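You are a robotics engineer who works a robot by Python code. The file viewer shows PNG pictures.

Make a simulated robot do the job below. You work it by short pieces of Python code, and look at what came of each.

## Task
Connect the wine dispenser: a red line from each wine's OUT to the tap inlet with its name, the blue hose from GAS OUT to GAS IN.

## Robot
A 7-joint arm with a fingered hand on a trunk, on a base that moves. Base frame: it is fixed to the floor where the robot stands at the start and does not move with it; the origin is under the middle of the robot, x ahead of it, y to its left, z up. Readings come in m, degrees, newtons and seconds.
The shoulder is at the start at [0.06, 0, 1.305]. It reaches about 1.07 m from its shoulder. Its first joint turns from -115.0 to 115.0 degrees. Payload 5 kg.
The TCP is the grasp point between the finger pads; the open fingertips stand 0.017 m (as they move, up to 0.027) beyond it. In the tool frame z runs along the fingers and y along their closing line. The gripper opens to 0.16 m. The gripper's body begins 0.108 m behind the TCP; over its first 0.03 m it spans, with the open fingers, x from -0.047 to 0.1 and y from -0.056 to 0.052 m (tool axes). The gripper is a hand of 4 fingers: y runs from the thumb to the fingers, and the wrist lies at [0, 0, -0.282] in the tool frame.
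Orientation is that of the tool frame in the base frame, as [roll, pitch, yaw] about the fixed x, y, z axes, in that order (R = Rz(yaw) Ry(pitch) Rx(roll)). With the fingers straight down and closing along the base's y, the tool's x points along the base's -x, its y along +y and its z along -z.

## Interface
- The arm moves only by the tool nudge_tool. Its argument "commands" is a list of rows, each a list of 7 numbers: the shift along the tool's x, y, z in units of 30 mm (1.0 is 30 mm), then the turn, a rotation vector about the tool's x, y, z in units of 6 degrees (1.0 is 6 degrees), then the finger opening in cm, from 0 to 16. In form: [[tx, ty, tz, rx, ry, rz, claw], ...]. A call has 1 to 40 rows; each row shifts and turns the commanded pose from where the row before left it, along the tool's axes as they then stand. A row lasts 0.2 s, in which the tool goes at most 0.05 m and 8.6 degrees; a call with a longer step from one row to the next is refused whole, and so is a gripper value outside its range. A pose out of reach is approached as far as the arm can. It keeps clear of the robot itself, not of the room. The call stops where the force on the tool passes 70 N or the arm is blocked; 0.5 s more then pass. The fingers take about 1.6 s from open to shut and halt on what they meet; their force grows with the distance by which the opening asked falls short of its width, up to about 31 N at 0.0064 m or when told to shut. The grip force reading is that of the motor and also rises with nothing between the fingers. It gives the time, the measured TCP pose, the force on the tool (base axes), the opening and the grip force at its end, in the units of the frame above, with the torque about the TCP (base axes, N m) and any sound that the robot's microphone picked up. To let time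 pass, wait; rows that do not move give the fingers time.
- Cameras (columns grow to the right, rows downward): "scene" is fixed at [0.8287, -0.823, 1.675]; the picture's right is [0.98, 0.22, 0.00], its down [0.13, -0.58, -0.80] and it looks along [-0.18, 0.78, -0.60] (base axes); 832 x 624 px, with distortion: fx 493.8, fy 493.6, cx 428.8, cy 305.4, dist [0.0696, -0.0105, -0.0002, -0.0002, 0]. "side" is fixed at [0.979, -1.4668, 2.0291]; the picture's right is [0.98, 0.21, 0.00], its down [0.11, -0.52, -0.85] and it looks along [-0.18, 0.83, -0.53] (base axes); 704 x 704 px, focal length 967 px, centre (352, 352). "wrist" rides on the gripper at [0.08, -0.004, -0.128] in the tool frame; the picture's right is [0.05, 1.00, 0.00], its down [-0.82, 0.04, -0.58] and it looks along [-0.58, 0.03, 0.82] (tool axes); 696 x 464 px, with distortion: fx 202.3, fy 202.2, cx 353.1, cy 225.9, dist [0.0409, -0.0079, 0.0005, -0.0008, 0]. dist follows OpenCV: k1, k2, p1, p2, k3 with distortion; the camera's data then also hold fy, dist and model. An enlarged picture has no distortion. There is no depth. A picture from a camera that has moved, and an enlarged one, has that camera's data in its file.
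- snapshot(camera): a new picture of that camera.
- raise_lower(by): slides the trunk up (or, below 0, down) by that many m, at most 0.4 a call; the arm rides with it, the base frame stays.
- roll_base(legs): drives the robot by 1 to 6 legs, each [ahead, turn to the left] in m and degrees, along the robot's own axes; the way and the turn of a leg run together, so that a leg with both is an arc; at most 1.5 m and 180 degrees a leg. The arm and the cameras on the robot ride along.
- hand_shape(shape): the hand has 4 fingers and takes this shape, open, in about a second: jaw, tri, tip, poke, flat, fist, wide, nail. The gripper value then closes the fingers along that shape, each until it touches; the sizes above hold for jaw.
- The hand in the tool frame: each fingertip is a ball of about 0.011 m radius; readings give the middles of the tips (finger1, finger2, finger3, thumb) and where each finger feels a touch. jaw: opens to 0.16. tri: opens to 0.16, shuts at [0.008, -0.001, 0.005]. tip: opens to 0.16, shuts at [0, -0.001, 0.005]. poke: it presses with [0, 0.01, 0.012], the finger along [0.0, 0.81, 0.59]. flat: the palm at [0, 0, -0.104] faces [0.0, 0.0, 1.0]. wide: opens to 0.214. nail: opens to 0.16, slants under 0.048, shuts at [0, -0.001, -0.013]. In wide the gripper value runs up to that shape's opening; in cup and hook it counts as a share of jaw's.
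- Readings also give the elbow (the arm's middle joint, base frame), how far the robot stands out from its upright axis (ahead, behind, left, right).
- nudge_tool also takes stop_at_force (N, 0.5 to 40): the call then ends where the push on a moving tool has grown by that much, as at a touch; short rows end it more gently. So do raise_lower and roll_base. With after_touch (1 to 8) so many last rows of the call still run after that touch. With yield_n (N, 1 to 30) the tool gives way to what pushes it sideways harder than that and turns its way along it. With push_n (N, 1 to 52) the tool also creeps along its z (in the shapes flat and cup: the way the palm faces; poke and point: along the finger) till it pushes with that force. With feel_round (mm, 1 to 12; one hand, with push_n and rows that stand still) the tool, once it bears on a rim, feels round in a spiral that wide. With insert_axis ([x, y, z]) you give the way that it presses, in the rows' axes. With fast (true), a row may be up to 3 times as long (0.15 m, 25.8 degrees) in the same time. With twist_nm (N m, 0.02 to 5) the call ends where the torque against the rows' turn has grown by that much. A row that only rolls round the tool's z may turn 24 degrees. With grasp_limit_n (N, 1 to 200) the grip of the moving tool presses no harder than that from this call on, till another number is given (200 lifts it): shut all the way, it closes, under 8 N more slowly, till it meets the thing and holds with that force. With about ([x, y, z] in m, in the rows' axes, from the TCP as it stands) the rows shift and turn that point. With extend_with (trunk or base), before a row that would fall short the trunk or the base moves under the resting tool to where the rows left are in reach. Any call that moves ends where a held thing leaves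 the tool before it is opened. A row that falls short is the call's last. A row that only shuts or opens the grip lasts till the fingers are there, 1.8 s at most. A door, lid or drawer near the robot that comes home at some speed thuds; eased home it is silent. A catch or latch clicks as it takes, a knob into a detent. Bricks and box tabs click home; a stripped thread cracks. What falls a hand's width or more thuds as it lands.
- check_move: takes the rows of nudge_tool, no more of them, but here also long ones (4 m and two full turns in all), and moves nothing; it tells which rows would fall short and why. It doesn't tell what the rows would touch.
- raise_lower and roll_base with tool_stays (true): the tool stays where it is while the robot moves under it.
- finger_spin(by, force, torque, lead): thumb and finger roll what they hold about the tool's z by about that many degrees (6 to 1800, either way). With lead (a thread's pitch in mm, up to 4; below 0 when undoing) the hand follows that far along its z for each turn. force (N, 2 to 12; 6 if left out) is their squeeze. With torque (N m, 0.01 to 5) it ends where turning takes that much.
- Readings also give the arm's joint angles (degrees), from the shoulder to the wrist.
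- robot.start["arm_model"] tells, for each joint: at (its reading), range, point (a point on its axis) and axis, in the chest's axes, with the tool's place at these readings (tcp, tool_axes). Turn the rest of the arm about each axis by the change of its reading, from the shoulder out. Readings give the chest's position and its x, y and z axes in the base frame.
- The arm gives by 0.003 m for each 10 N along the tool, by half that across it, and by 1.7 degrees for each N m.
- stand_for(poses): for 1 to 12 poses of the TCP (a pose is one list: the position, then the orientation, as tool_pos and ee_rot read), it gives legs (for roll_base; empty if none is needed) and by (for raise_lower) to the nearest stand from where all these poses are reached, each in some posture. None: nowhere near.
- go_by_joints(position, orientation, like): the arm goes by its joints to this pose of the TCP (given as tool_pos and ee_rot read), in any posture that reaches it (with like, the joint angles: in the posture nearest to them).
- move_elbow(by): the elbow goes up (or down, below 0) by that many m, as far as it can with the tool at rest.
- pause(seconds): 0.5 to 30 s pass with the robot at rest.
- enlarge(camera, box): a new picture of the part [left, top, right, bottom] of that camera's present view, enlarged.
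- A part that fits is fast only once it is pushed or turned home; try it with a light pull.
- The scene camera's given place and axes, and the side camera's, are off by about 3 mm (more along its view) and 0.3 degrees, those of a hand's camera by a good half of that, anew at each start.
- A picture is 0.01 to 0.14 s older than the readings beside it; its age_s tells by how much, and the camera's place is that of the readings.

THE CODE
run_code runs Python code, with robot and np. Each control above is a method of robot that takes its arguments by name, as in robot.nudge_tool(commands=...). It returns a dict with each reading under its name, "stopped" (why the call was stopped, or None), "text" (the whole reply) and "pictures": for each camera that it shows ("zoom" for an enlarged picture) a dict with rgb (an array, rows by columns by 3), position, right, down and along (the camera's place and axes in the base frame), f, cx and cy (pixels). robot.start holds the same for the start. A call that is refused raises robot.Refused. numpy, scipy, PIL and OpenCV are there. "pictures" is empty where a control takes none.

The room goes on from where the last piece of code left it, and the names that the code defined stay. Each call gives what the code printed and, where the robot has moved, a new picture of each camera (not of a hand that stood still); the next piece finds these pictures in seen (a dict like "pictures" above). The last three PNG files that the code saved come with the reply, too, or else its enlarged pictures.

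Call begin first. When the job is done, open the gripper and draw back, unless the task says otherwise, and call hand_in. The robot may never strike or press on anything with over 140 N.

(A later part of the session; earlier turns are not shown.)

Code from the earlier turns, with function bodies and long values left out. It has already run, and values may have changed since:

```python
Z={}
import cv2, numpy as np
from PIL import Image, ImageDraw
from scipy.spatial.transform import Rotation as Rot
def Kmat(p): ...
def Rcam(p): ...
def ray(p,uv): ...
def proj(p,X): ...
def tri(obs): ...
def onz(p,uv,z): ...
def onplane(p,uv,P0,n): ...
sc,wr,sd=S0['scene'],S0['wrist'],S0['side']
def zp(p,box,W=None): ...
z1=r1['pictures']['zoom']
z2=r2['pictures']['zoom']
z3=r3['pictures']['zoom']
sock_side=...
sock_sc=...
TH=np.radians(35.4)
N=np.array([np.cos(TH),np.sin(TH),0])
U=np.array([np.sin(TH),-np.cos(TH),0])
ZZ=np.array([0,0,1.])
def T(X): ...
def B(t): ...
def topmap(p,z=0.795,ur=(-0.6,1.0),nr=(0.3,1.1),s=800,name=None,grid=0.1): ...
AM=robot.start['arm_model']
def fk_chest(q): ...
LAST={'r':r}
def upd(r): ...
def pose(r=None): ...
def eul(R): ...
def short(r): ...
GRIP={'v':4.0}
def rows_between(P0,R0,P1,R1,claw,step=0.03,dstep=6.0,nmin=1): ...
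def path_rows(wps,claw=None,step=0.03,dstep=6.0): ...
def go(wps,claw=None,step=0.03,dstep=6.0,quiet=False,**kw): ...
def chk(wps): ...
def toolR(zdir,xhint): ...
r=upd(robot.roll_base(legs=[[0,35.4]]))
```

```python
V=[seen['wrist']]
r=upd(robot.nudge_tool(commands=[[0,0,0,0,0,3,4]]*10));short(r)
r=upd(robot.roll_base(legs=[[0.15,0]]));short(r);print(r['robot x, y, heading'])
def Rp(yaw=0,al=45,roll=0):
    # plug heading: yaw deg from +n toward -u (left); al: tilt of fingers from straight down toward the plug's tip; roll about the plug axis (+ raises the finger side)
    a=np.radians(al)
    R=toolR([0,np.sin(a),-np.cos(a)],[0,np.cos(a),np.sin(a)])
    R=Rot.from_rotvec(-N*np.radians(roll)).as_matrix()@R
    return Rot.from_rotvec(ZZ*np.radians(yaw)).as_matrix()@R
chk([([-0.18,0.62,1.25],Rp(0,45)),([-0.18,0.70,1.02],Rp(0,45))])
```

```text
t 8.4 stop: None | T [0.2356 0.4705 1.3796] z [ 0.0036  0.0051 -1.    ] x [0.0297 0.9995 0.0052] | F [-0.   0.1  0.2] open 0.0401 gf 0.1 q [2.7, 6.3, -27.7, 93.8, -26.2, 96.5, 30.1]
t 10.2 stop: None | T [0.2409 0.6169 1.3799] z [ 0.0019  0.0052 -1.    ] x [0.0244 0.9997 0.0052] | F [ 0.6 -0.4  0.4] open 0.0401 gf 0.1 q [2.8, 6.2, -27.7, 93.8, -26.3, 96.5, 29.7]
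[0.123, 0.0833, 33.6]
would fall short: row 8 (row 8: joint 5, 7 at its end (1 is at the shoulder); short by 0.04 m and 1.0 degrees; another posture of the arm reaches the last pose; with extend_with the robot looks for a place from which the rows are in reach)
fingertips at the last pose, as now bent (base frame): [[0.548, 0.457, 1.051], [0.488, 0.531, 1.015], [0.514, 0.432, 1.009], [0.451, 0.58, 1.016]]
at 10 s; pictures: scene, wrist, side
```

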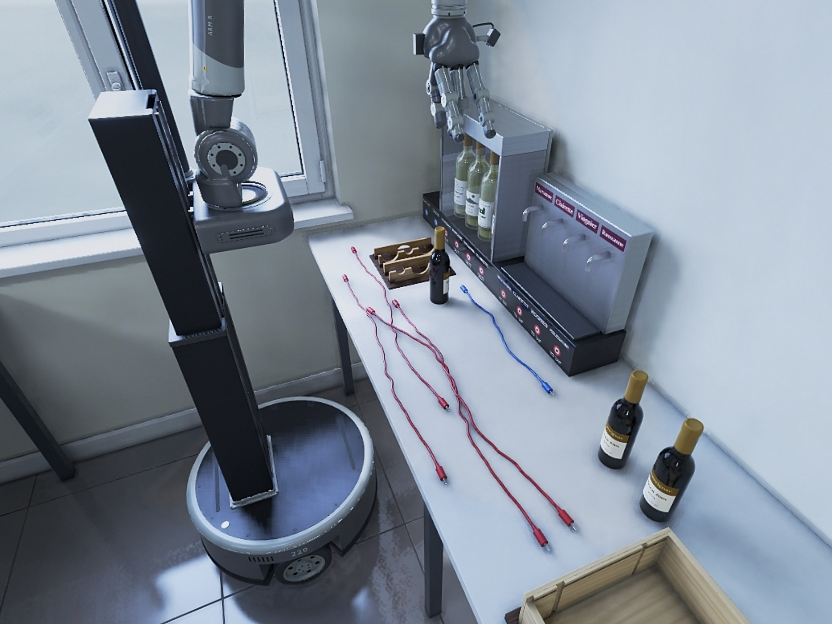

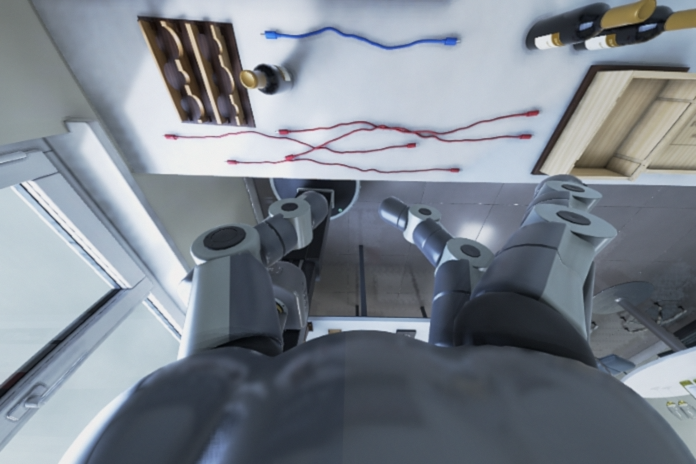

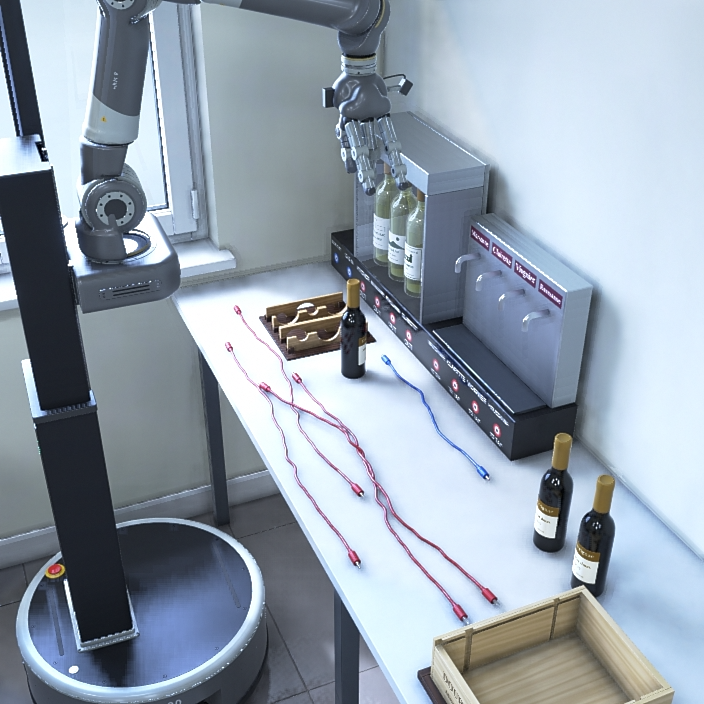

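```python
V.append(seen['wrist'])
r=upd(robot.raise_lower(by=-0.2));short(r);print(r['chest position'])
chk([([-0.15,0.62,1.15],Rp(0,10)),([-0.18,0.72,1.05],Rp(0,20))])
```

```text
t 13.2 stop: None | T [0.2411 0.6193 1.179 ] z [ 0.0018  0.0034 -1.    ] x [0.0244 0.9997 0.0035] | F [-0.4 -0.2  0. ] open 0.0401 gf 0.1 q [2.5, 6.3, -28.0, 93.9, -26.1, 96.3, 29.7]
[0.1242, 0.0839, 1.1061]
every row is in reach
fingertips at the last pose, as now bent (base frame): [[0.573, 0.475, 1.075], [0.501, 0.54, 1.045], [0.527, 0.442, 1.054], [0.464, 0.591, 1.047]]
at 13 s; pictures: scene, wrist, side
```

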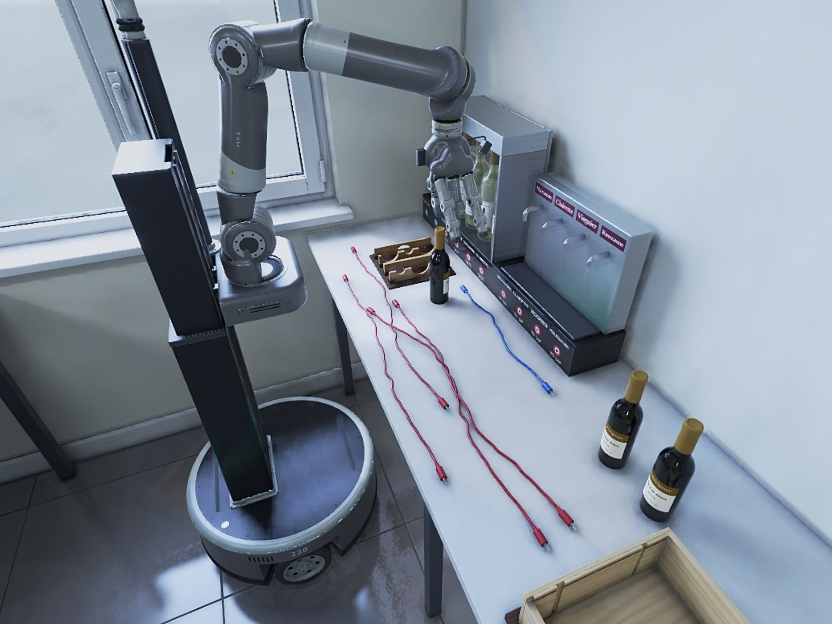

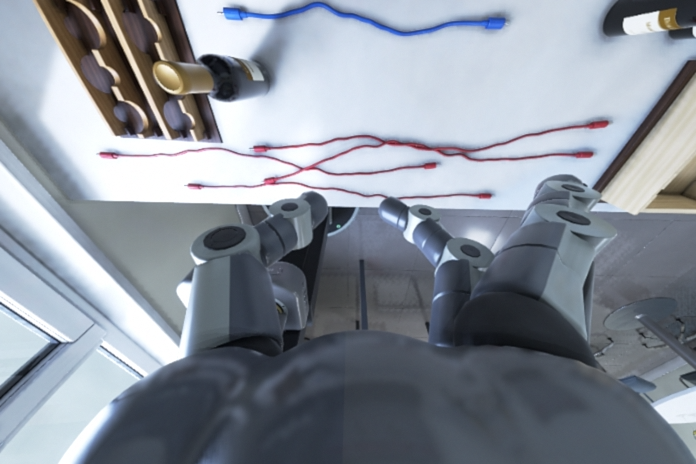

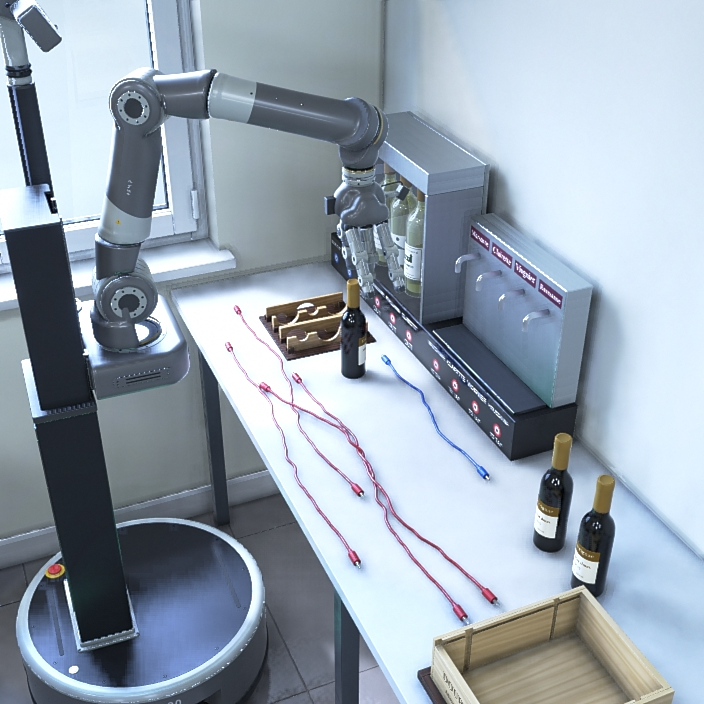

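```python
V.append(seen['wrist'])
def zoom(box,cam='wrist'):
    return robot.enlarge(camera=cam,box=[int(b) for b in box])['pictures']['zoom']
def snap(cam='wrist'):
    return robot.snapshot(camera=cam)['pictures'][cam]
def zoomat(t,w=174,cam='wrist',p=None):
    p=p or snap(cam)
    c=proj(p,B(t)); H,W=p['rgb'].shape[:2]; h=w*H/W
    l=min(max(c[0]-w/2,0),W-w);tp=min(max(c[1]-h/2,0),H-h)
    return zoom([l,tp,l+w,tp+h],cam)
r=go([([-0.15,0.62,1.15],Rp(0,10)),([-0.18,0.74,1.03],Rp(0,30))])
Z['rack1']=zoom([200,20,500,220])
```

```text
t 18.3 stop: None | T [-0.1801  0.737   1.0301] z [-0.0017  0.4985 -0.8669] x [0.     0.8669 0.4985] | F [0.8 0.6 0.3] open 0.0401 gf 0.1 q [-23.0, 8.5, 4.5, 119.2, -37.0, 32.3, 130.0]
at 18 s; pictures: scene, wrist, side, 025_zoom.png
```

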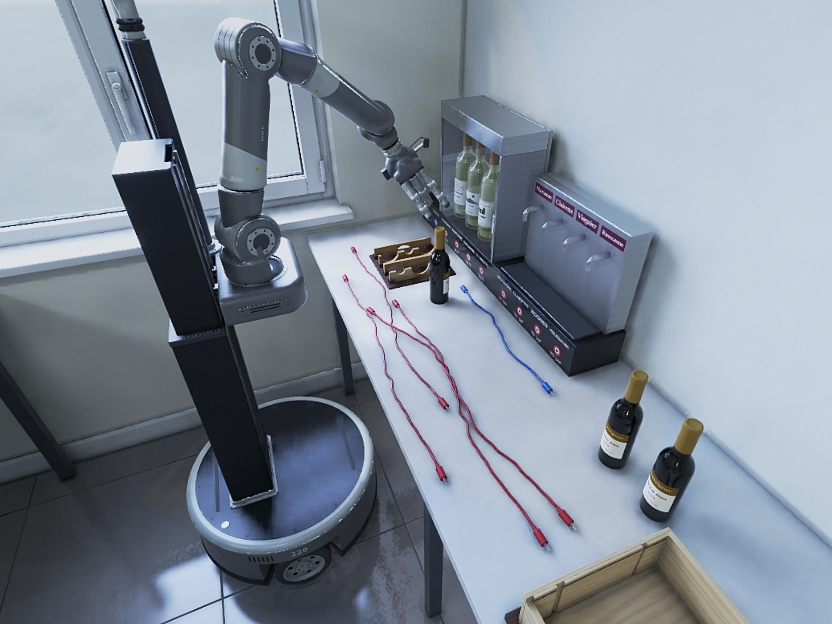

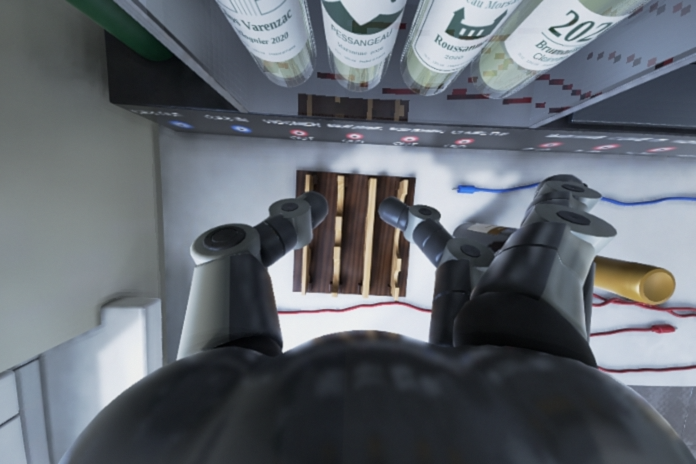

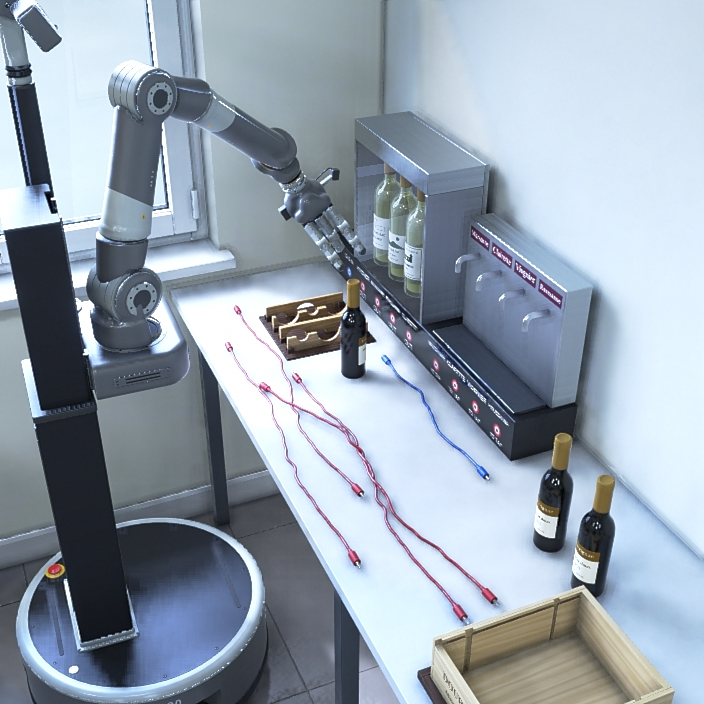

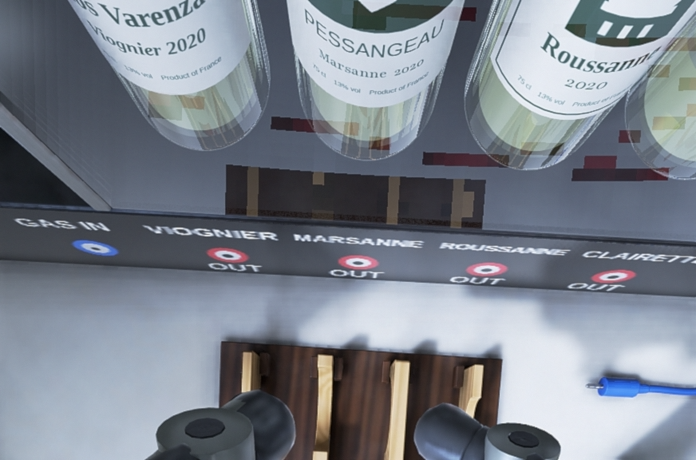

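```python
V.append(seen['wrist'])
r=go([([-0.18,0.66,1.03],Rp(0,30))])
Z['rack2']=zoom([255,90,475,236])
r=go([([-0.28,0.66,1.03],Rp(0,30))])
Z['rack3']=zoom([300,90,520,236])
Z['rack_s']=zoom([255,265,385,395],'side')
```

```text
t 20.0 stop: None | T [-0.1813  0.6624  1.0305] z [-0.      0.4985 -0.8669] x [0.     0.8669 0.4985] | F [-0.4  0.4  0.1] open 0.0401 gf 0.0 q [-26.4, -0.5, 6.0, 129.9, -40.7, 32.7, 138.1]
t 21.3 stop: None | T [-0.2793  0.6595  1.0293] z [ 0.0017  0.497  -0.8678] x [0.     0.8678 0.497 ] | F [0.9 0.6 0.1] open 0.0402 gf 0.0 q [-33.5, 7.4, 11.4, 120.7, -49.3, 41.2, 150.9]
at 21 s; pictures: scene, wrist, side, 028_zoom.png, 030_zoom.png, 031_zoom.png
```

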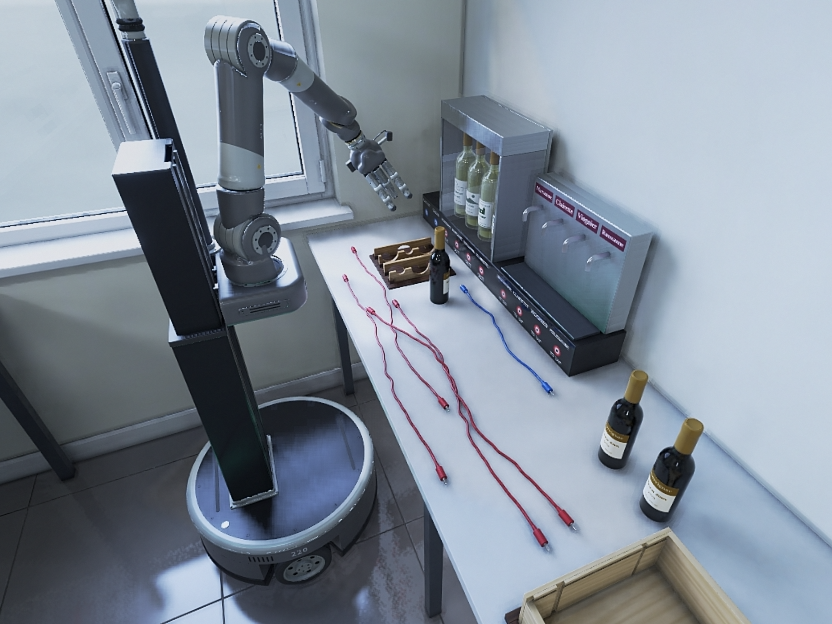

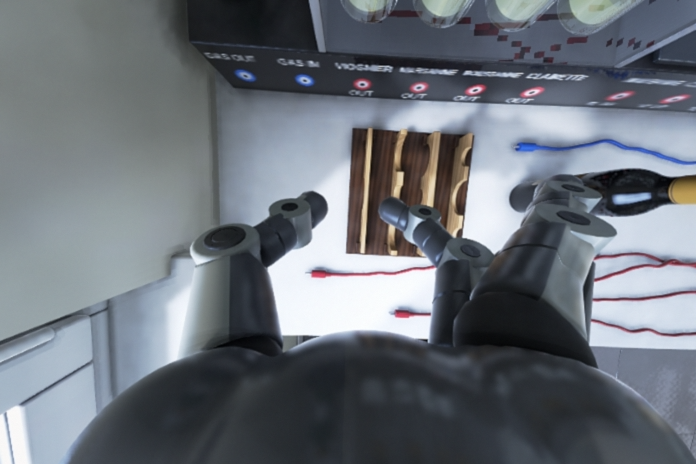

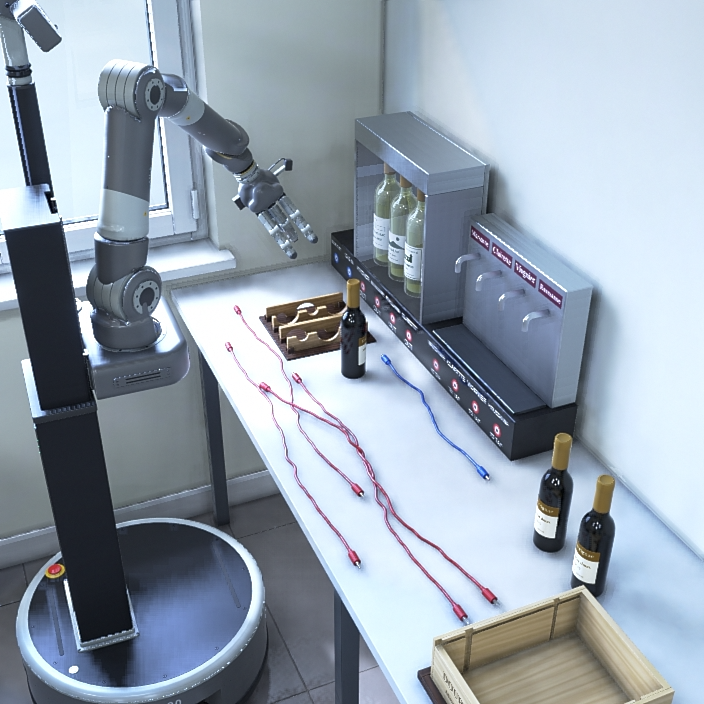

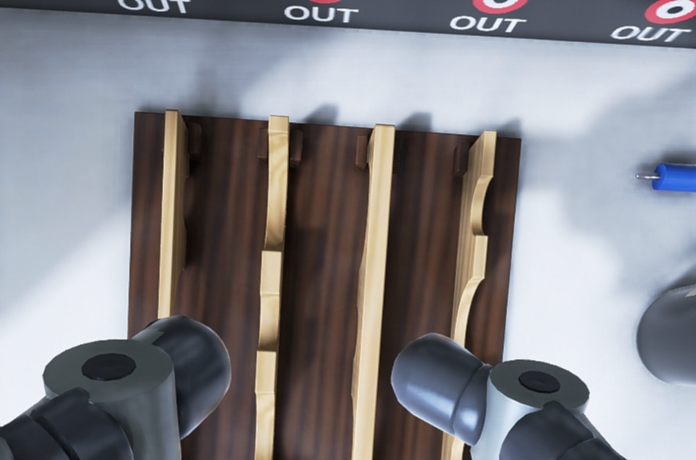

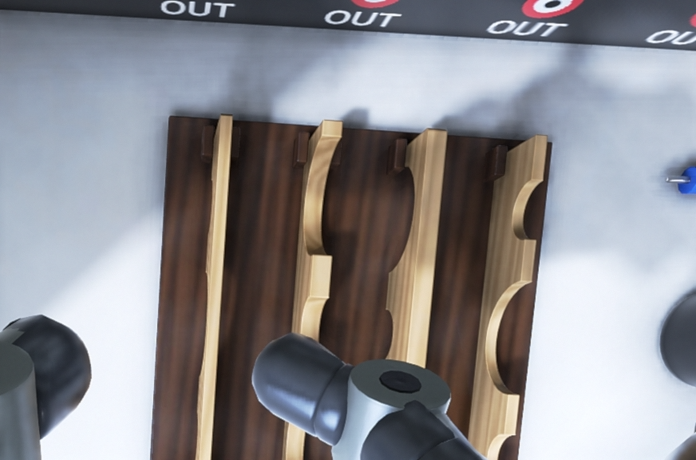

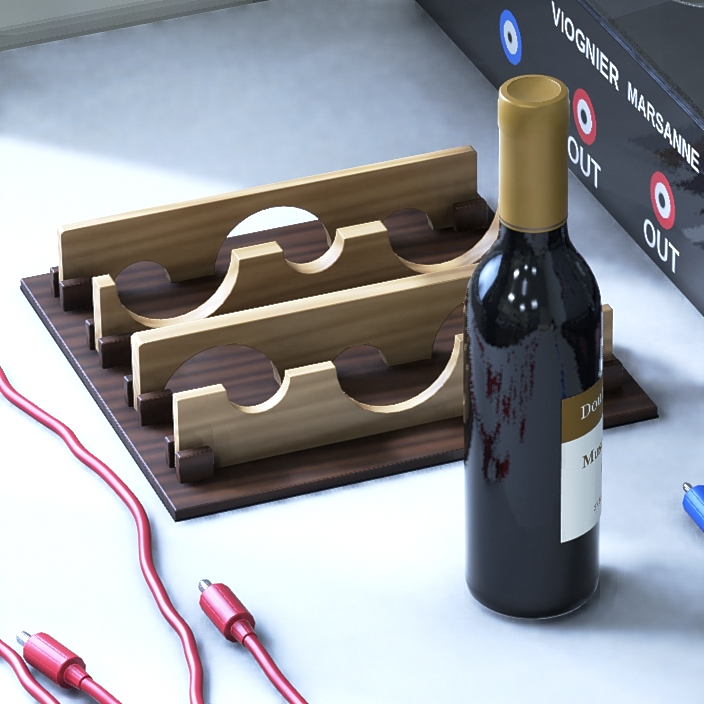

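```python
V.append(seen['wrist'])
a,b,c,s=Z['rack1'],Z['rack2'],Z['rack3'],Z['rack_s']
def tt(obs):
    X,e=tri(obs);return T(X),e
print('board1 far top',tt([(a,(250,352)),(b,(172,110)),(c,(226,115))]),tt([(b,(172,110)),(c,(226,115)),(s,(473,146))]))
print('board2 far top',tt([(a,(326,355)),(b,(279,116)),(c,(332,121))]))
print('board3 far top',tt([(a,(402,361)),(b,(385,125)),(c,(436,129))]))
print('board4 far top',tt([(a,(477,366)),(b,(489,131)),(c,(540,136))]))
print('base far L',tt([(a,(221,341)),(b,(135,112)),(c,(169,116))]))
print('base far R',tt([(a,(502,360)),(b,(521,138)),(c,(552,142))]), tt([(b,(521,138)),(c,(552,142)),(s,(657,406))]))
print('base near R top',T(onz(s,(177,511),0.80)),'bottom',T(onz(s,(177,521),0.79)))
def blob(p,uv,kind,rad=30):
    im=p['rgb'].astype(float);R_,G_,B_=im[...,0],im[...,1],im[...,2]
    m=(R_>1.5*G_)&(R_>110) if kind=='r' else (B_>1.5*R_)&(B_>120)
    yy,xx=np.mgrid[:m.shape[0],:m.shape[1]]
    m&=((xx-uv[0])**2+(yy-uv[1])**2<rad**2)
    pts=np.column_stack([xx[m],yy[m]]).astype(np.float32)
    h=cv2.convexHull(pts);M=cv2.moments(h)
    return (M['m10']/M['m00'],M['m01']/M['m00'])
d=zoom([220,40,440,186]);e=zoom([400,40,620,186])
SU={'GO':-0.453,'GI':-0.363,'VO':-0.272,'MO':-0.182,'RO':-0.091,'CO':0.0,'MT':0.138,'CT':0.228,'VT':0.318,'RT':0.409}
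for k,p in (('GI',d),('VO',d),('MO',d),('RO',e),('CO',e)):
    kind='b' if k[0]=='G' else 'r'
    X0=B([SU[k],0.86,0.835])
    o=[(q,blob(q,proj(q,X0),kind,40)) for q in (a,p)]
    print(k,tt(o),tt(o+[sock_side[k]]))
```

```text
board1 far top (array([-0.2519,  0.7947,  0.8389]), [0.0012, 0.0007, 0.0005]) (array([-0.2525,  0.7915,  0.8444]), [0.002, 0.0014, 0.0031])
board2 far top (array([-0.1979,  0.7947,  0.8397]), [0.0004, 0.0003, 0.0002])
board3 far top (array([-0.1441,  0.7932,  0.8401]), [0.0004, 0.0003, 0.0004])
board4 far top (array([-0.0913,  0.7919,  0.843 ]), [0.0004, 0.0006, 0.0003])
base far L (array([-0.2809,  0.8072,  0.8001]), [0.0001, 0.0002, 0.0001])
base far R (array([-0.0618,  0.8031,  0.8042]), [0.0007, 0.0005, 0.0006]) (array([-0.0627,  0.8015,  0.8045]), [0.002, 0.0015, 0.0034])
base near R top [-0.0708  0.5714  0.8   ] bottom [-0.078   0.5737  0.79  ]
GI (array([-0.3587,  0.8598,  0.8363]), [0.0001, 0.0001]) (array([-0.358 ,  0.8565,  0.8392]), [0.0024, 0.0015, 0.0037])
VO (array([-0.2685,  0.8596,  0.8368]), [0.0001, 0.0001]) (array([-0.2687,  0.8569,  0.8388]), [0.0021, 0.0015, 0.0036])
MO (array([-0.1788,  0.8588,  0.8387]), [0.0001, 0.0001]) (array([-0.1793,  0.8568,  0.8391]), [0.0019, 0.0015, 0.0034])
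RO (array([-0.0874,  0.8601,  0.8359]), [0.0003, 0.0003]) (array([-0.0894,  0.8569,  0.8391]), [0.002, 0.0015, 0.0033])
CO (array([0.003 , 0.8602, 0.8356]), [0.0005, 0.0005]) (array([0.0002, 0.8571, 0.8386]), [0.002, 0.0016, 0.0033])
at 21 s; pictures: 033_zoom.png, 034_zoom.png
```

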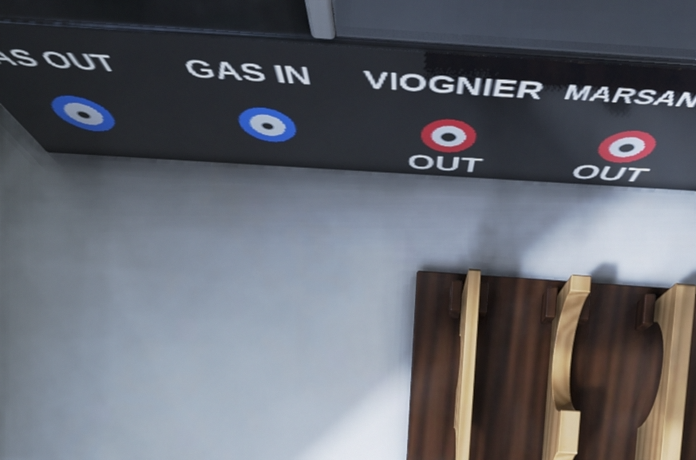

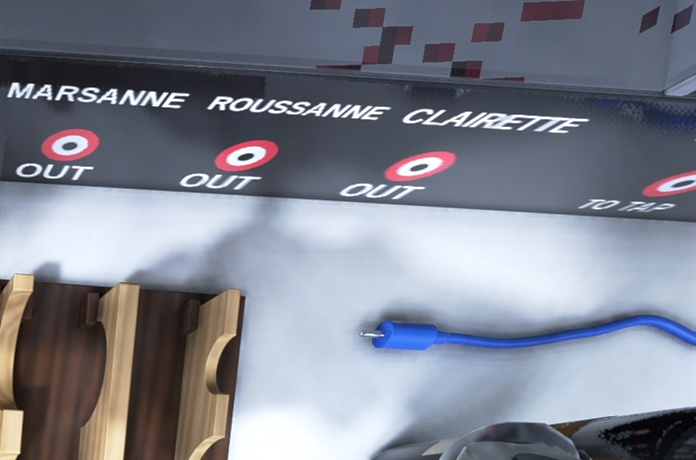

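```python
def planemap(p,P0,ex,ey,xr,yr,s=3000,name=None,grid=0.02):
    us=np.arange(xr[0],xr[1],1/s); ns=np.arange(yr[1],yr[0],-1/s)
    UU,NN=np.meshgrid(us,ns)
    X=UU[...,None]*ex+NN[...,None]*ey+P0
    Xc=(X-p['position'])@Rcam(p).T
    x=Xc[...,0]/Xc[...,2];y=Xc[...,1]/Xc[...,2]
    d=p.get('dist',None)
    if d is not None:
        r2=x*x+y*y;k=1+d[0]*r2+d[1]*r2*r2
        x,y=x*k+2*d[2]*x*y+d[3]*(r2+2*x*x),y*k+d[2]*(r2+2*y*y)+2*d[3]*x*y
    im=cv2.remap(np.ascontiguousarray(p['rgb']),(x*p['f']+p['cx']).astype(np.float32),(y*p.get('fy',p['f'])+p['cy']).astype(np.float32),cv2.INTER_CUBIC)
    I=Image.fromarray(im);D=ImageDraw.Draw(I)
    if grid:
        gx=np.arange(np.ceil(xr[0]/grid-1e-6)*grid,xr[1],grid);gy=np.arange(np.ceil(yr[0]/grid-1e-6)*grid,yr[1],grid)
        for u in gx:
            D.text(((u-xr[0])*s+2,2),'%.0f'%(u*1000),fill=(255,120,0))
            for n in gy:
                a,b=(u-xr[0])*s,(yr[1]-n)*s
                D.line([a-3,b,a+3,b],fill=(0,200,0));D.line([a,b-3,a,b+3],fill=(0,200,0))
        for n in gy: D.text((2,(yr[1]-n)*s+2),'%.0f'%(n*1000),fill=(255,120,0))
    if name: I.save(name)
    return I
wps=[([-0.2,0.6,1.15],Rp(0,10)),([0.3,0.55,1.15],Rp(-60,20)),([0.4,0.52,1.1],Rp(-112,28))]
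chk(wps)
r=go(wps,claw=3.4)
P,R=pose()
print(r['fingertips'])
p=zoomat(T(P-R[:,2]*0.14),210,'side')
planemap(p,P,-R[:,1],-R[:,2],(-0.16,0.11),(-0.04,0.33),2600,'h1.png')
```

```text
every row is in reach
fingertips at the last pose, as now bent (base frame): [[0.539, -0.073, 1.126], [0.627, -0.035, 1.094], [0.527, -0.022, 1.098], [0.688, -0.02, 1.096]]
t 30.7 stop: None | T [0.3999 0.519  1.0992] z [ 0.4309 -0.1703 -0.8862] x [ 0.8217 -0.332   0.4633] | F [-0.2 -0.3 -0.3] open 0.0342 gf 0.0 q [102.4, 52.3, 101.5, 109.9, -118.8, 125.0, 165.1]
[[0.0305, 0.1229, -0.0135], [0.0003, 0.0283, 0.0059], [-0.0304, 0.1223, -0.013], [0.0012, -0.0299, 0.0037]]
at 31 s; pictures: scene, wrist, side, h1.png
```

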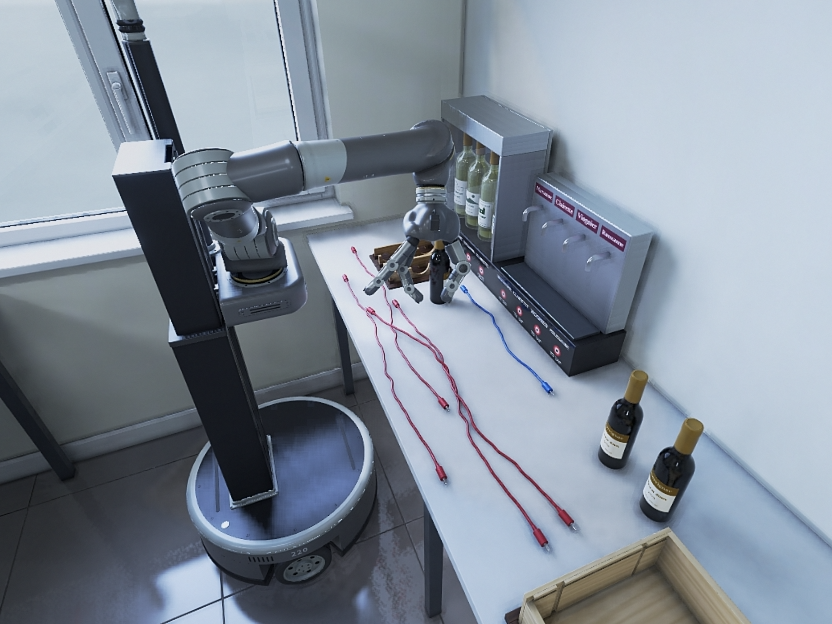

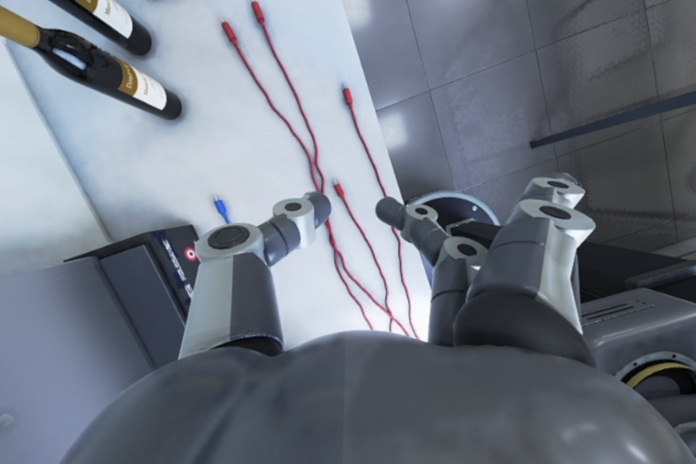

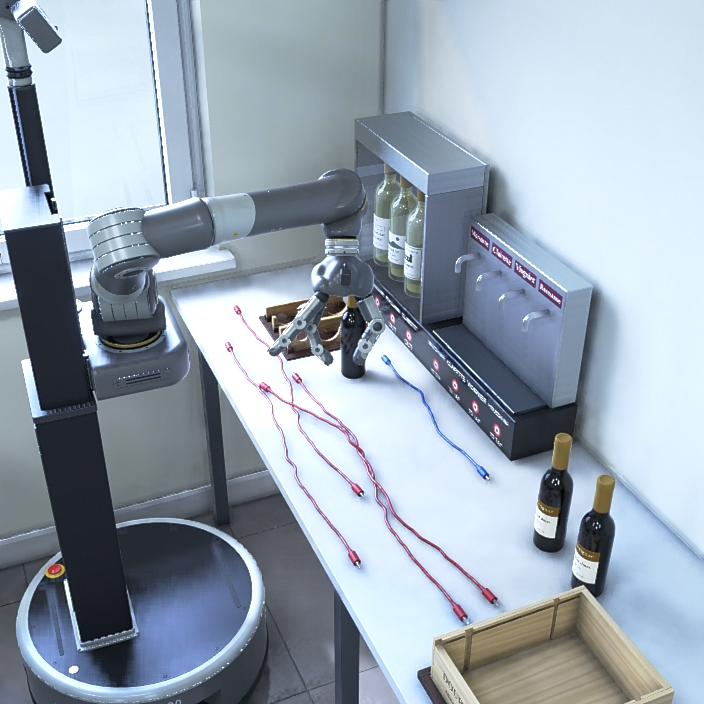

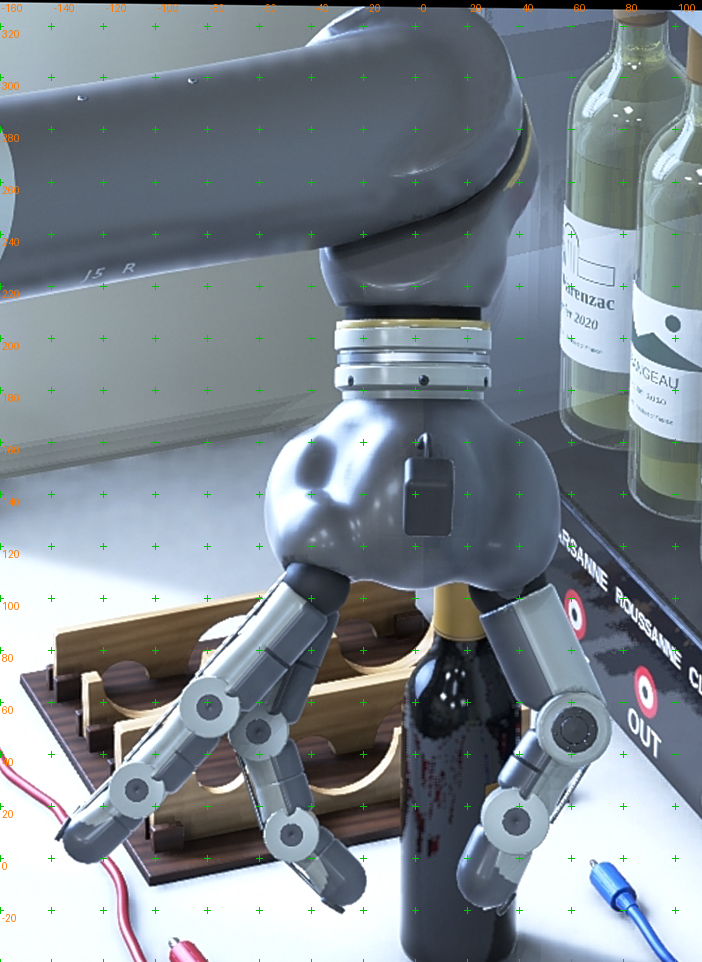

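```python
V.append(seen['wrist'])
pA=zoomat([0.43,0.538,0.80],116)
r=upd(robot.nudge_tool(commands=[[0,0,0,0,0,-3,3.4]]*5));short(r)
P,R=pose()
p=zoomat(T(P-R[:,2]*0.12),190,'side')
planemap(p,P,R[:,0],-R[:,2],(-0.10,0.14),(-0.04,0.28),2800,'h2.png')
Image.fromarray(pA['rgb']).save('pA.png')
```

```text
t 32.2 stop: None | T [0.4014 0.5206 1.0996] z [ 0.4356 -0.1708 -0.8838] x [0.3681 0.9298 0.0017] | F [0.  0.4 0.2] open 0.0342 gf 0.1 q [103.8, 44.2, 96.9, 109.7, -107.1, 113.7, 79.0]
at 32 s; pictures: scene, wrist, side, h2.png, pA.png
```

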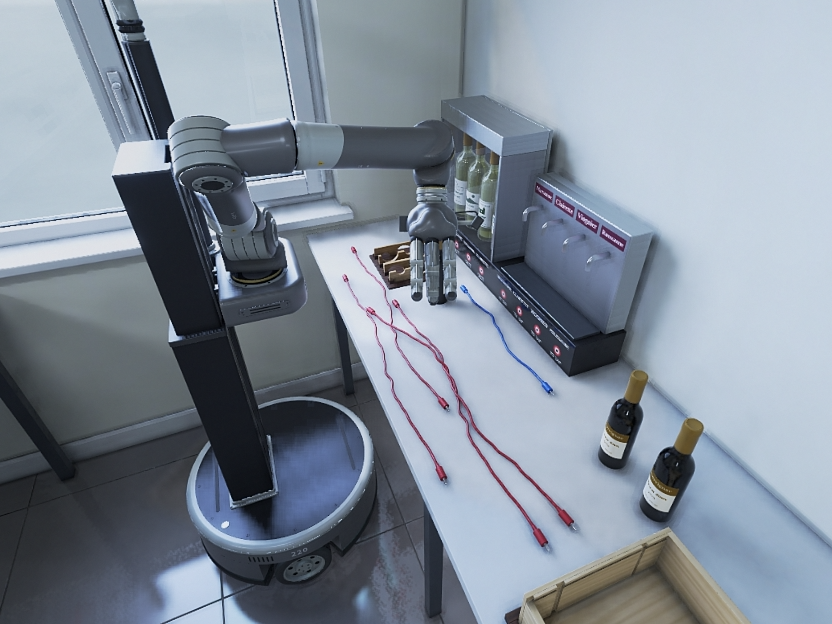

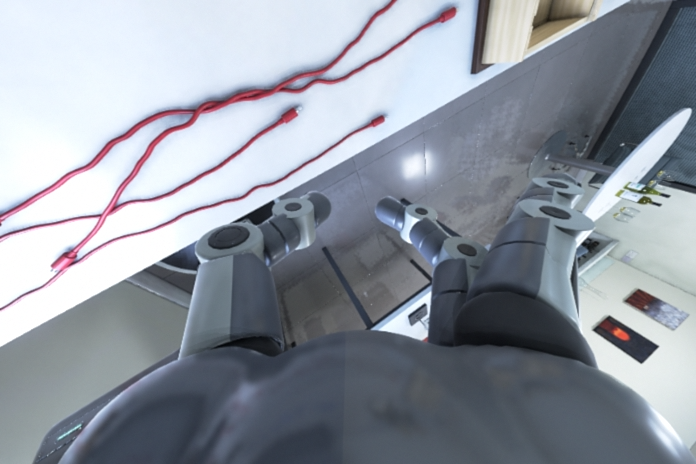

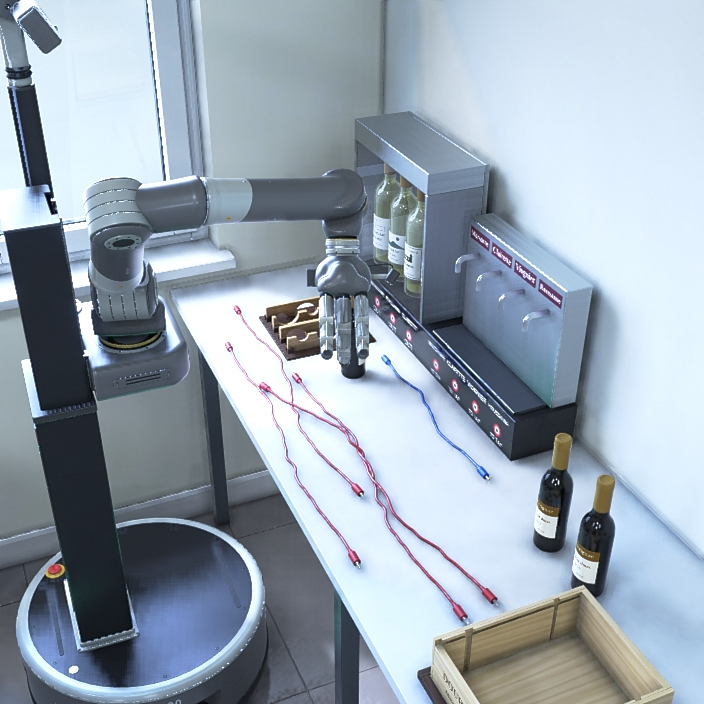

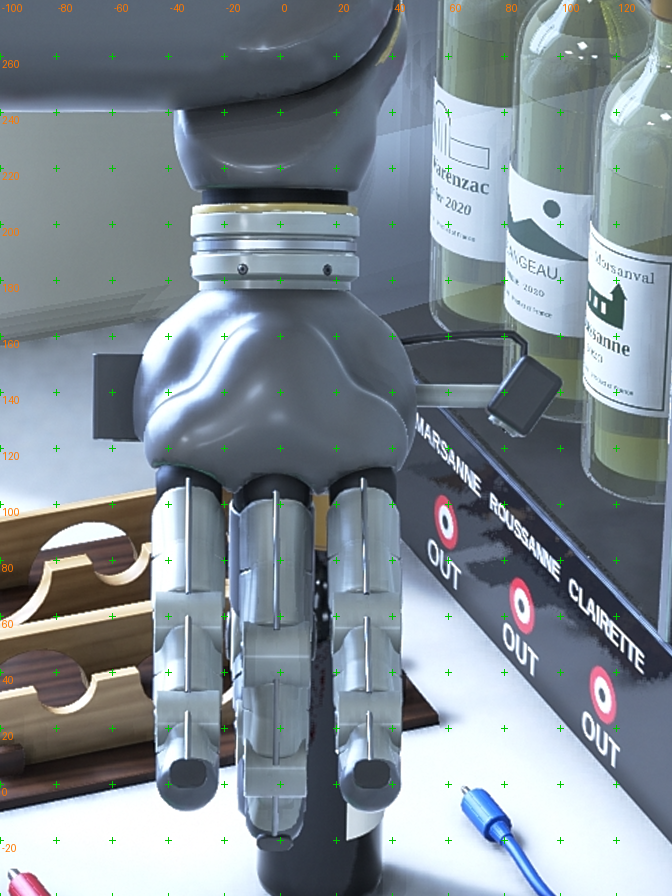

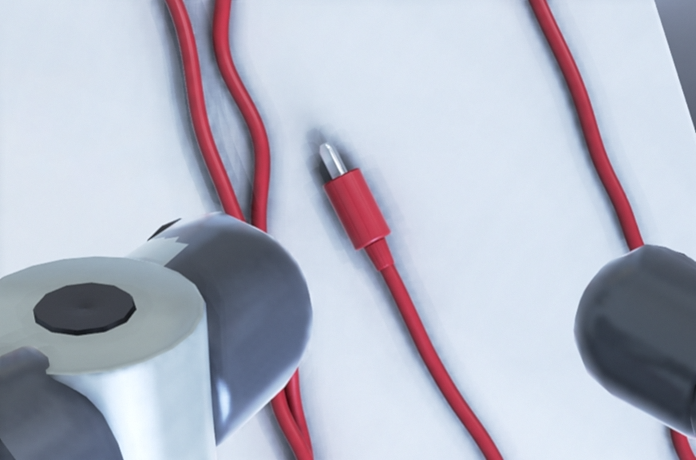

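```python
V.append(seen['wrist'])
for nm,uv in dict(tip=(324,143),front=(342,176),rear=(372,243),relief=(386,268),l=(340,219),r=(375,202)).items(): print(nm,T(onz(pA,uv,0.80)))
def hand_spheres(op=0.015):
    S=[];nm=[]
    def chain(pts,rs,name):
        for i in range(len(pts)-1):
            for f in np.linspace(0,1,6):
                S.append(list(np.array(pts[i])*(1-f)+np.array(pts[i+1])*f)+[rs[i]*(1-f)+rs[i+1]*f]);nm.append(name)
    d=(op-0.034)/2
    chain([(0,-0.030-d,0.004),(0,-0.040-d*.85,-0.016),(0,-0.063-d*.55,-0.05),(0,-0.038,-0.1)],[.011,.015,.018,.018],'thumb')
    chain([(0,0.028+d,0.006),(0,0.046+d*.85,-0.009),(0,0.058+d*.55,-0.049),(0,0.036,-0.104)],[.011,.013,.014,.014],'f2')
    for x,n_ in((.03,'f1'),(-.03,'f3')):
        chain([(x,0.123,-0.0135),(x,0.104,-0.027),(x,0.077,-0.058),(x,0.036,-0.104)],[.011,.013,.014,.014],n_)
    for x in(-.018,.018):
        for y in(-.026,0,.026):
            for z in(-.128,-.145): S.append([x,y,z,.031]);nm.append('palm')
    chain([(0,0,-.17),(0,0,-.21),(0,0,-.24),(0,0,-.285)],[.031,.031,.038,.05],'wrist')
    chain([(-.056,0,-.128),(-.056,0,-.148)],[.014,.014],'box')
    chain([(.05,0,-.138),(.088,-.002,-.138)],[.008,.018],'cam')
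    return np.array(S),nm
ZT=0.7925
def sdbox(P,lo,hi):
    c=(np.array(lo)+hi)/2;h=(np.array(hi)-lo)/2;q=np.abs(P-c)-h
    return np.linalg.norm(np.maximum(q,0),axis=1)+np.minimum(q.max(1),0)
def sdcyl(P,c,r,z0,z1):
    q=np.column_stack([np.linalg.norm(P[:,:2]-c,axis=1)-r,np.abs(P[:,2]-(z0+z1)/2)-(z1-z0)/2])
    return np.linalg.norm(np.maximum(q,0),axis=1)+np.minimum(q.max(1),0)
def sdbottle(P,c): return np.minimum(np.minimum(sdcyl(P,c,.029,.79,.955),sdcyl(P,c,.022,.79,.97)),sdcyl(P,c,.013,.79,1.036))
ENV={'table':lambda P:sdbox(P,[-.53,.405,.76],[2,1.03,ZT]),
'panel':lambda P:sdbox(P,[-.52,.86,.79],[.467,1.02,.895]),
'cab':lambda P:sdbox(P,[-.33,.865,.89],[.035,1.02,1.265]),
'tower':lambda P:sdbox(P,[.07,.885,.89],[.46,1.02,1.15]),
'plate':lambda P:sdbox(P,[-.288,.57,.79],[-.061,.808,.803]),
'bottle':lambda P:sdbottle(P,[.04,.696]),
'b2':lambda P:sdbottle(P,[.70,.80]),'b3':lambda P:sdbottle(P,[.82,.80]),
'crate':lambda P:sdbox(P,[.875,.44,.79],[1.3,.76,.93]),
'wallL':lambda P:P[:,0]+.55,'wallB':lambda P:1.03-P[:,1]}
for i,u in enumerate((-.252,-.198,-.144,-.091)):
    ENV['board%d'%(i+1)]=(lambda u:lambda P:sdbox(P,[u-.009,.58,.79],[u+.005,.796,.843]))(u)
MT=np.array([U,N,ZZ])
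def clear(t,R,op=0.015,skip=(),top=4):
    S,nm=hand_spheres(op)
    P=np.array(t)+S[:,:3]@(MT@R).T
    out=[]
    for k,f in ENV.items():
        if k in skip: continue
        d=f(P)-S[:,3];i=d.argmin();out.append((round(float(d[i])*1000,1),k,nm[i]))
    return sorted(out)[:top]
PIN=np.array([0,-0.001,0.005])
SU={'GO':-0.449,'GI':-0.359,'VO':-0.269,'MO':-0.179,'RO':-0.088,'CO':0.003,'MT':0.141,'CT':0.231,'VT':0.321,'RT':0.411}
for k in ('VO','MO','RO','CO','GI','GO'):
  for al in (45,52):
    res=[]
    for roll in range(-5,61,5):
        R=Rp(0,al,roll);up=Rot.from_rotvec(-N*np.radians(roll)).apply(ZZ)
        c=[]
        for back,op in ((0.019,0.015),(0.038,0.015),(0.019,0.03)):
            t=np.array([SU[k],0.86-back,0.836])+T(up)*0.005-T(R@PIN)
            c+=clear(t,R,op,skip=('panel',),top=1)
        res.append((min(c),roll))
    print(k,al,sorted(res,reverse=True)[:4])
```

```text
tip [0.4632 0.5359 0.8   ]
front [0.45   0.5337 0.8   ]
rear [0.4238 0.5315 0.8   ]
relief [0.4135 0.5297 0.8   ]
l [0.4358 0.5396 0.8   ]
r [0.4373 0.5255 0.8   ]
VO 45 [((4.9, 'cab', 'f1'), 50), ((4.9, 'cab', 'f1'), 45), ((4.9, 'cab', 'f1'), 40), ((4.9, 'cab', 'f1'), 35)]
VO 52 [((9.1, 'cab', 'f1'), 45), ((9.1, 'cab', 'f1'), 40), ((9.1, 'cab', 'f1'), 35), ((9.1, 'cab', 'f1'), 30)]
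MO 45 [((0.3, 'board4', 'f3'), 5), ((-0.5, 'board2', 'thumb'), 10), ((-1.2, 'board2', 'thumb'), 15), ((-3.9, 'board1', 'thumb'), 20)]
MO 52 [((-2.8, 'board2', 'thumb'), 10), ((-3.3, 'board2', 'thumb'), 15), ((-4.5, 'board4', 'f3'), 5), ((-9.2, 'board1', 'thumb'), 20)]
RO 45 [((9.8, 'board4', 'thumb'), -5), ((8.3, 'board3', 'thumb'), 0), ((4.0, 'board3', 'thumb'), 5), ((-0.4, 'board3', 'thumb'), 10)]
RO 52 [((8.3, 'board4', 'thumb'), -5), ((5.4, 'board3', 'thumb'), 0), ((1.2, 'board3', 'thumb'), 5), ((-3.1, 'board3', 'thumb'), 10)]
CO 45 [((-2.4, 'board4', 'thumb'), 30), ((-4.0, 'board4', 'thumb'), 35), ((-4.9, 'board4', 'thumb'), 40), ((-6.3, 'board4', 'thumb'), 45)]
CO 52 [((-1.7, 'bottle', 'f3'), 40), ((-2.4, 'board4', 'thumb'), 45), ((-5.1, 'bottle', 'f3'), 35), ((-6.7, 'plate', 'thumb'), 50)]
GI 45 [((4.9, 'cab', 'f1'), 40), ((4.9, 'cab', 'f1'), 35), ((4.9, 'cab', 'f1'), 30), ((4.9, 'cab', 'f1'), 25)]
GI 52 [((9.1, 'cab', 'f1'), 45), ((9.1, 'cab', 'f1'), 40), ((9.1, 'cab', 'f1'), 35), ((9.1, 'cab', 'f1'), 30)]
GO 45 [((16.7, 'cab', 'f1'), -5), ((10.5, 'cab', 'f1'), 0), ((5.4, 'cab', 'f1'), 5), ((5.3, 'cab', 'f1'), 10)]
GO 52 [((14.5, 'table', 'f3'), -5), ((13.5, 'cab', 'f1'), 0), ((9.5, 'cab', 'f1'), 10), ((9.4, 'cab', 'f1'), 5)]
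at 32 s; pictures: none, as the robot has not moved
```

```python
def scan(k,al,yaw,rolls=range(-10,61,5),s=0.018,off=0.004):
    res=[]
    for roll in rolls:
        R=Rp(yaw,al,roll);up=Rot.from_rotvec(-N*np.radians(roll)).apply(ZZ)
        c=[]
        for back,op in ((s,0.014),(s+0.017,0.014),(s,0.026)):
            t=np.array([SU[k],0.86-back,0.836])+T(up)*off-T(R@PIN)
            c+=clear(t,R,op,skip=('panel','cab'),top=1)
        t=np.array([SU[k],0.86-s,0.836])+T(up)*off-T(R@PIN)
        pc=[x for x in clear(t,R,0.014,top=20) if x[1] in('panel','cab')]
        res.append((min(c),roll,min(pc)))
    return sorted(res,reverse=True)[:3]
for k in ('MO','RO','CO'):
  for al,yaw in ((30,-4),(35,-3),(40,-2),(40,0)):
    print(k,al,yaw,scan(k,al,yaw))
```

```text
MO 30 -4 [((8.8, 'board2', 'thumb'), 10, (-1.8, 'cab', 'cam')), ((8.3, 'board2', 'thumb'), 15, (-2.8, 'cab', 'cam')), ((7.0, 'board4', 'f3'), 5, (-1.3, 'panel', 'f1'))]
MO 35 -3 [((6.5, 'board2', 'thumb'), 10, (-0.8, 'panel', 'f1')), ((5.5, 'board1', 'thumb'), 15, (1.9, 'panel', 'f1')), ((4.1, 'board4', 'f3'), 5, (-0.6, 'panel', 'f1'))]
MO 40 -2 [((4.2, 'board2', 'thumb'), 10, (-0.0, 'panel', 'f1')), ((3.0, 'board1', 'thumb'), 15, (3.2, 'panel', 'f1')), ((1.6, 'board4', 'f3'), 5, (0.1, 'panel', 'f1'))]
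MO 40 0 [((3.1, 'board2', 'thumb'), 10, (-4.1, 'panel', 'f1')), ((2.7, 'board4', 'f3'), 5, (-4.1, 'panel', 'f1')), ((2.5, 'board2', 'thumb'), 15, (0.6, 'panel', 'f1'))]
RO 30 -4 [((16.0, 'board4', 'thumb'), -5, (-0.9, 'panel', 'f1')), ((15.9, 'table', 'f3'), -10, (-0.8, 'panel', 'f1')), ((15.4, 'board3', 'thumb'), 0, (-1.0, 'panel', 'f1'))]
RO 35 -3 [((14.6, 'board4', 'thumb'), -5, (-0.3, 'panel', 'f1')), ((13.0, 'board3', 'thumb'), 0, (-0.5, 'panel', 'f1')), ((12.9, 'table', 'f3'), -10, (-0.3, 'panel', 'f1'))]
RO 40 -2 [((13.0, 'board4', 'thumb'), -5, (0.3, 'panel', 'f1')), ((10.4, 'board3', 'thumb'), 0, (0.2, 'panel', 'f1')), ((9.9, 'table', 'f3'), -10, (0.4, 'panel', 'f1'))]
RO 40 0 [((12.1, 'board4', 'thumb'), -5, (-4.1, 'panel', 'f1')), ((10.3, 'board3', 'thumb'), 0, (-4.1, 'panel', 'f1')), ((9.9, 'table', 'f3'), -10, (-4.1, 'panel', 'f1'))]
CO 30 -4 [((10.4, 'board4', 'thumb'), 20, (-3.8, 'cab', 'cam')), ((4.3, 'board4', 'thumb'), 25, (-4.7, 'cab', 'cam')), ((4.1, 'bottle', 'palm'), 15, (-2.8, 'cab', 'cam'))]
CO 35 -3 [((3.7, 'bottle', 'palm'), 20, (6.6, 'panel', 'thumb')), ((2.6, 'board4', 'thumb'), 25, (6.7, 'panel', 'thumb')), ((-2.2, 'board4', 'thumb'), 30, (6.7, 'panel', 'thumb'))]
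CO 40 -2 [((2.3, 'board4', 'thumb'), 25, (7.0, 'panel', 'f2')), ((-1.5, 'board4', 'thumb'), 30, (6.9, 'panel', 'f2')), ((-3.6, 'board4', 'thumb'), 35, (6.9, 'panel', 'f2'))]
CO 40 0 [((0.2, 'bottle', 'palm'), 25, (6.4, 'panel', 'f2')), ((-0.4, 'board4', 'thumb'), 30, (6.4, 'panel', 'f2')), ((-3.4, 'board4', 'thumb'), 35, (6.4, 'panel', 'f2'))]
at 32 s; pictures: none, as the robot has not moved
```

```python
pX=zoom([130,50,330,183])
def pathclear(wps,op=0.034,skip=(),n=12):
    P,R=pose();t0=T(P);worst=[]
    for t,R1 in wps:
        R1=R if R1 is None else R1
        rv=Rot.from_matrix(R.T@R1).as_rotvec();w=[]
        for f in np.linspace(0,1,n+1):
            w+=clear(t0*(1-f)+np.array(t)*f,R@Rot.from_rotvec(rv*f).as_matrix(),op,skip,top=1)
        worst.append(min(w));t0=np.array(t);R=R1
    print('clear',worst);return worst
wps=[([0.42,0.62,1.05],Rp(-85,20)),([0.45,0.75,0.90],Rp(-85,37))]
pathclear(wps);chk(wps)
```

```text
clear [(185.7, 'tower', 'thumb'), (49.1, 'panel', 'thumb')]
every row is in reach
fingertips at the last pose, as now bent (base frame): [[0.788, -0.024, 0.928], [0.853, 0.047, 0.895], [0.757, 0.013, 0.892], [0.897, 0.085, 0.897]]
at 32 s; pictures: scene, wrist, side, 046_zoom.png
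```

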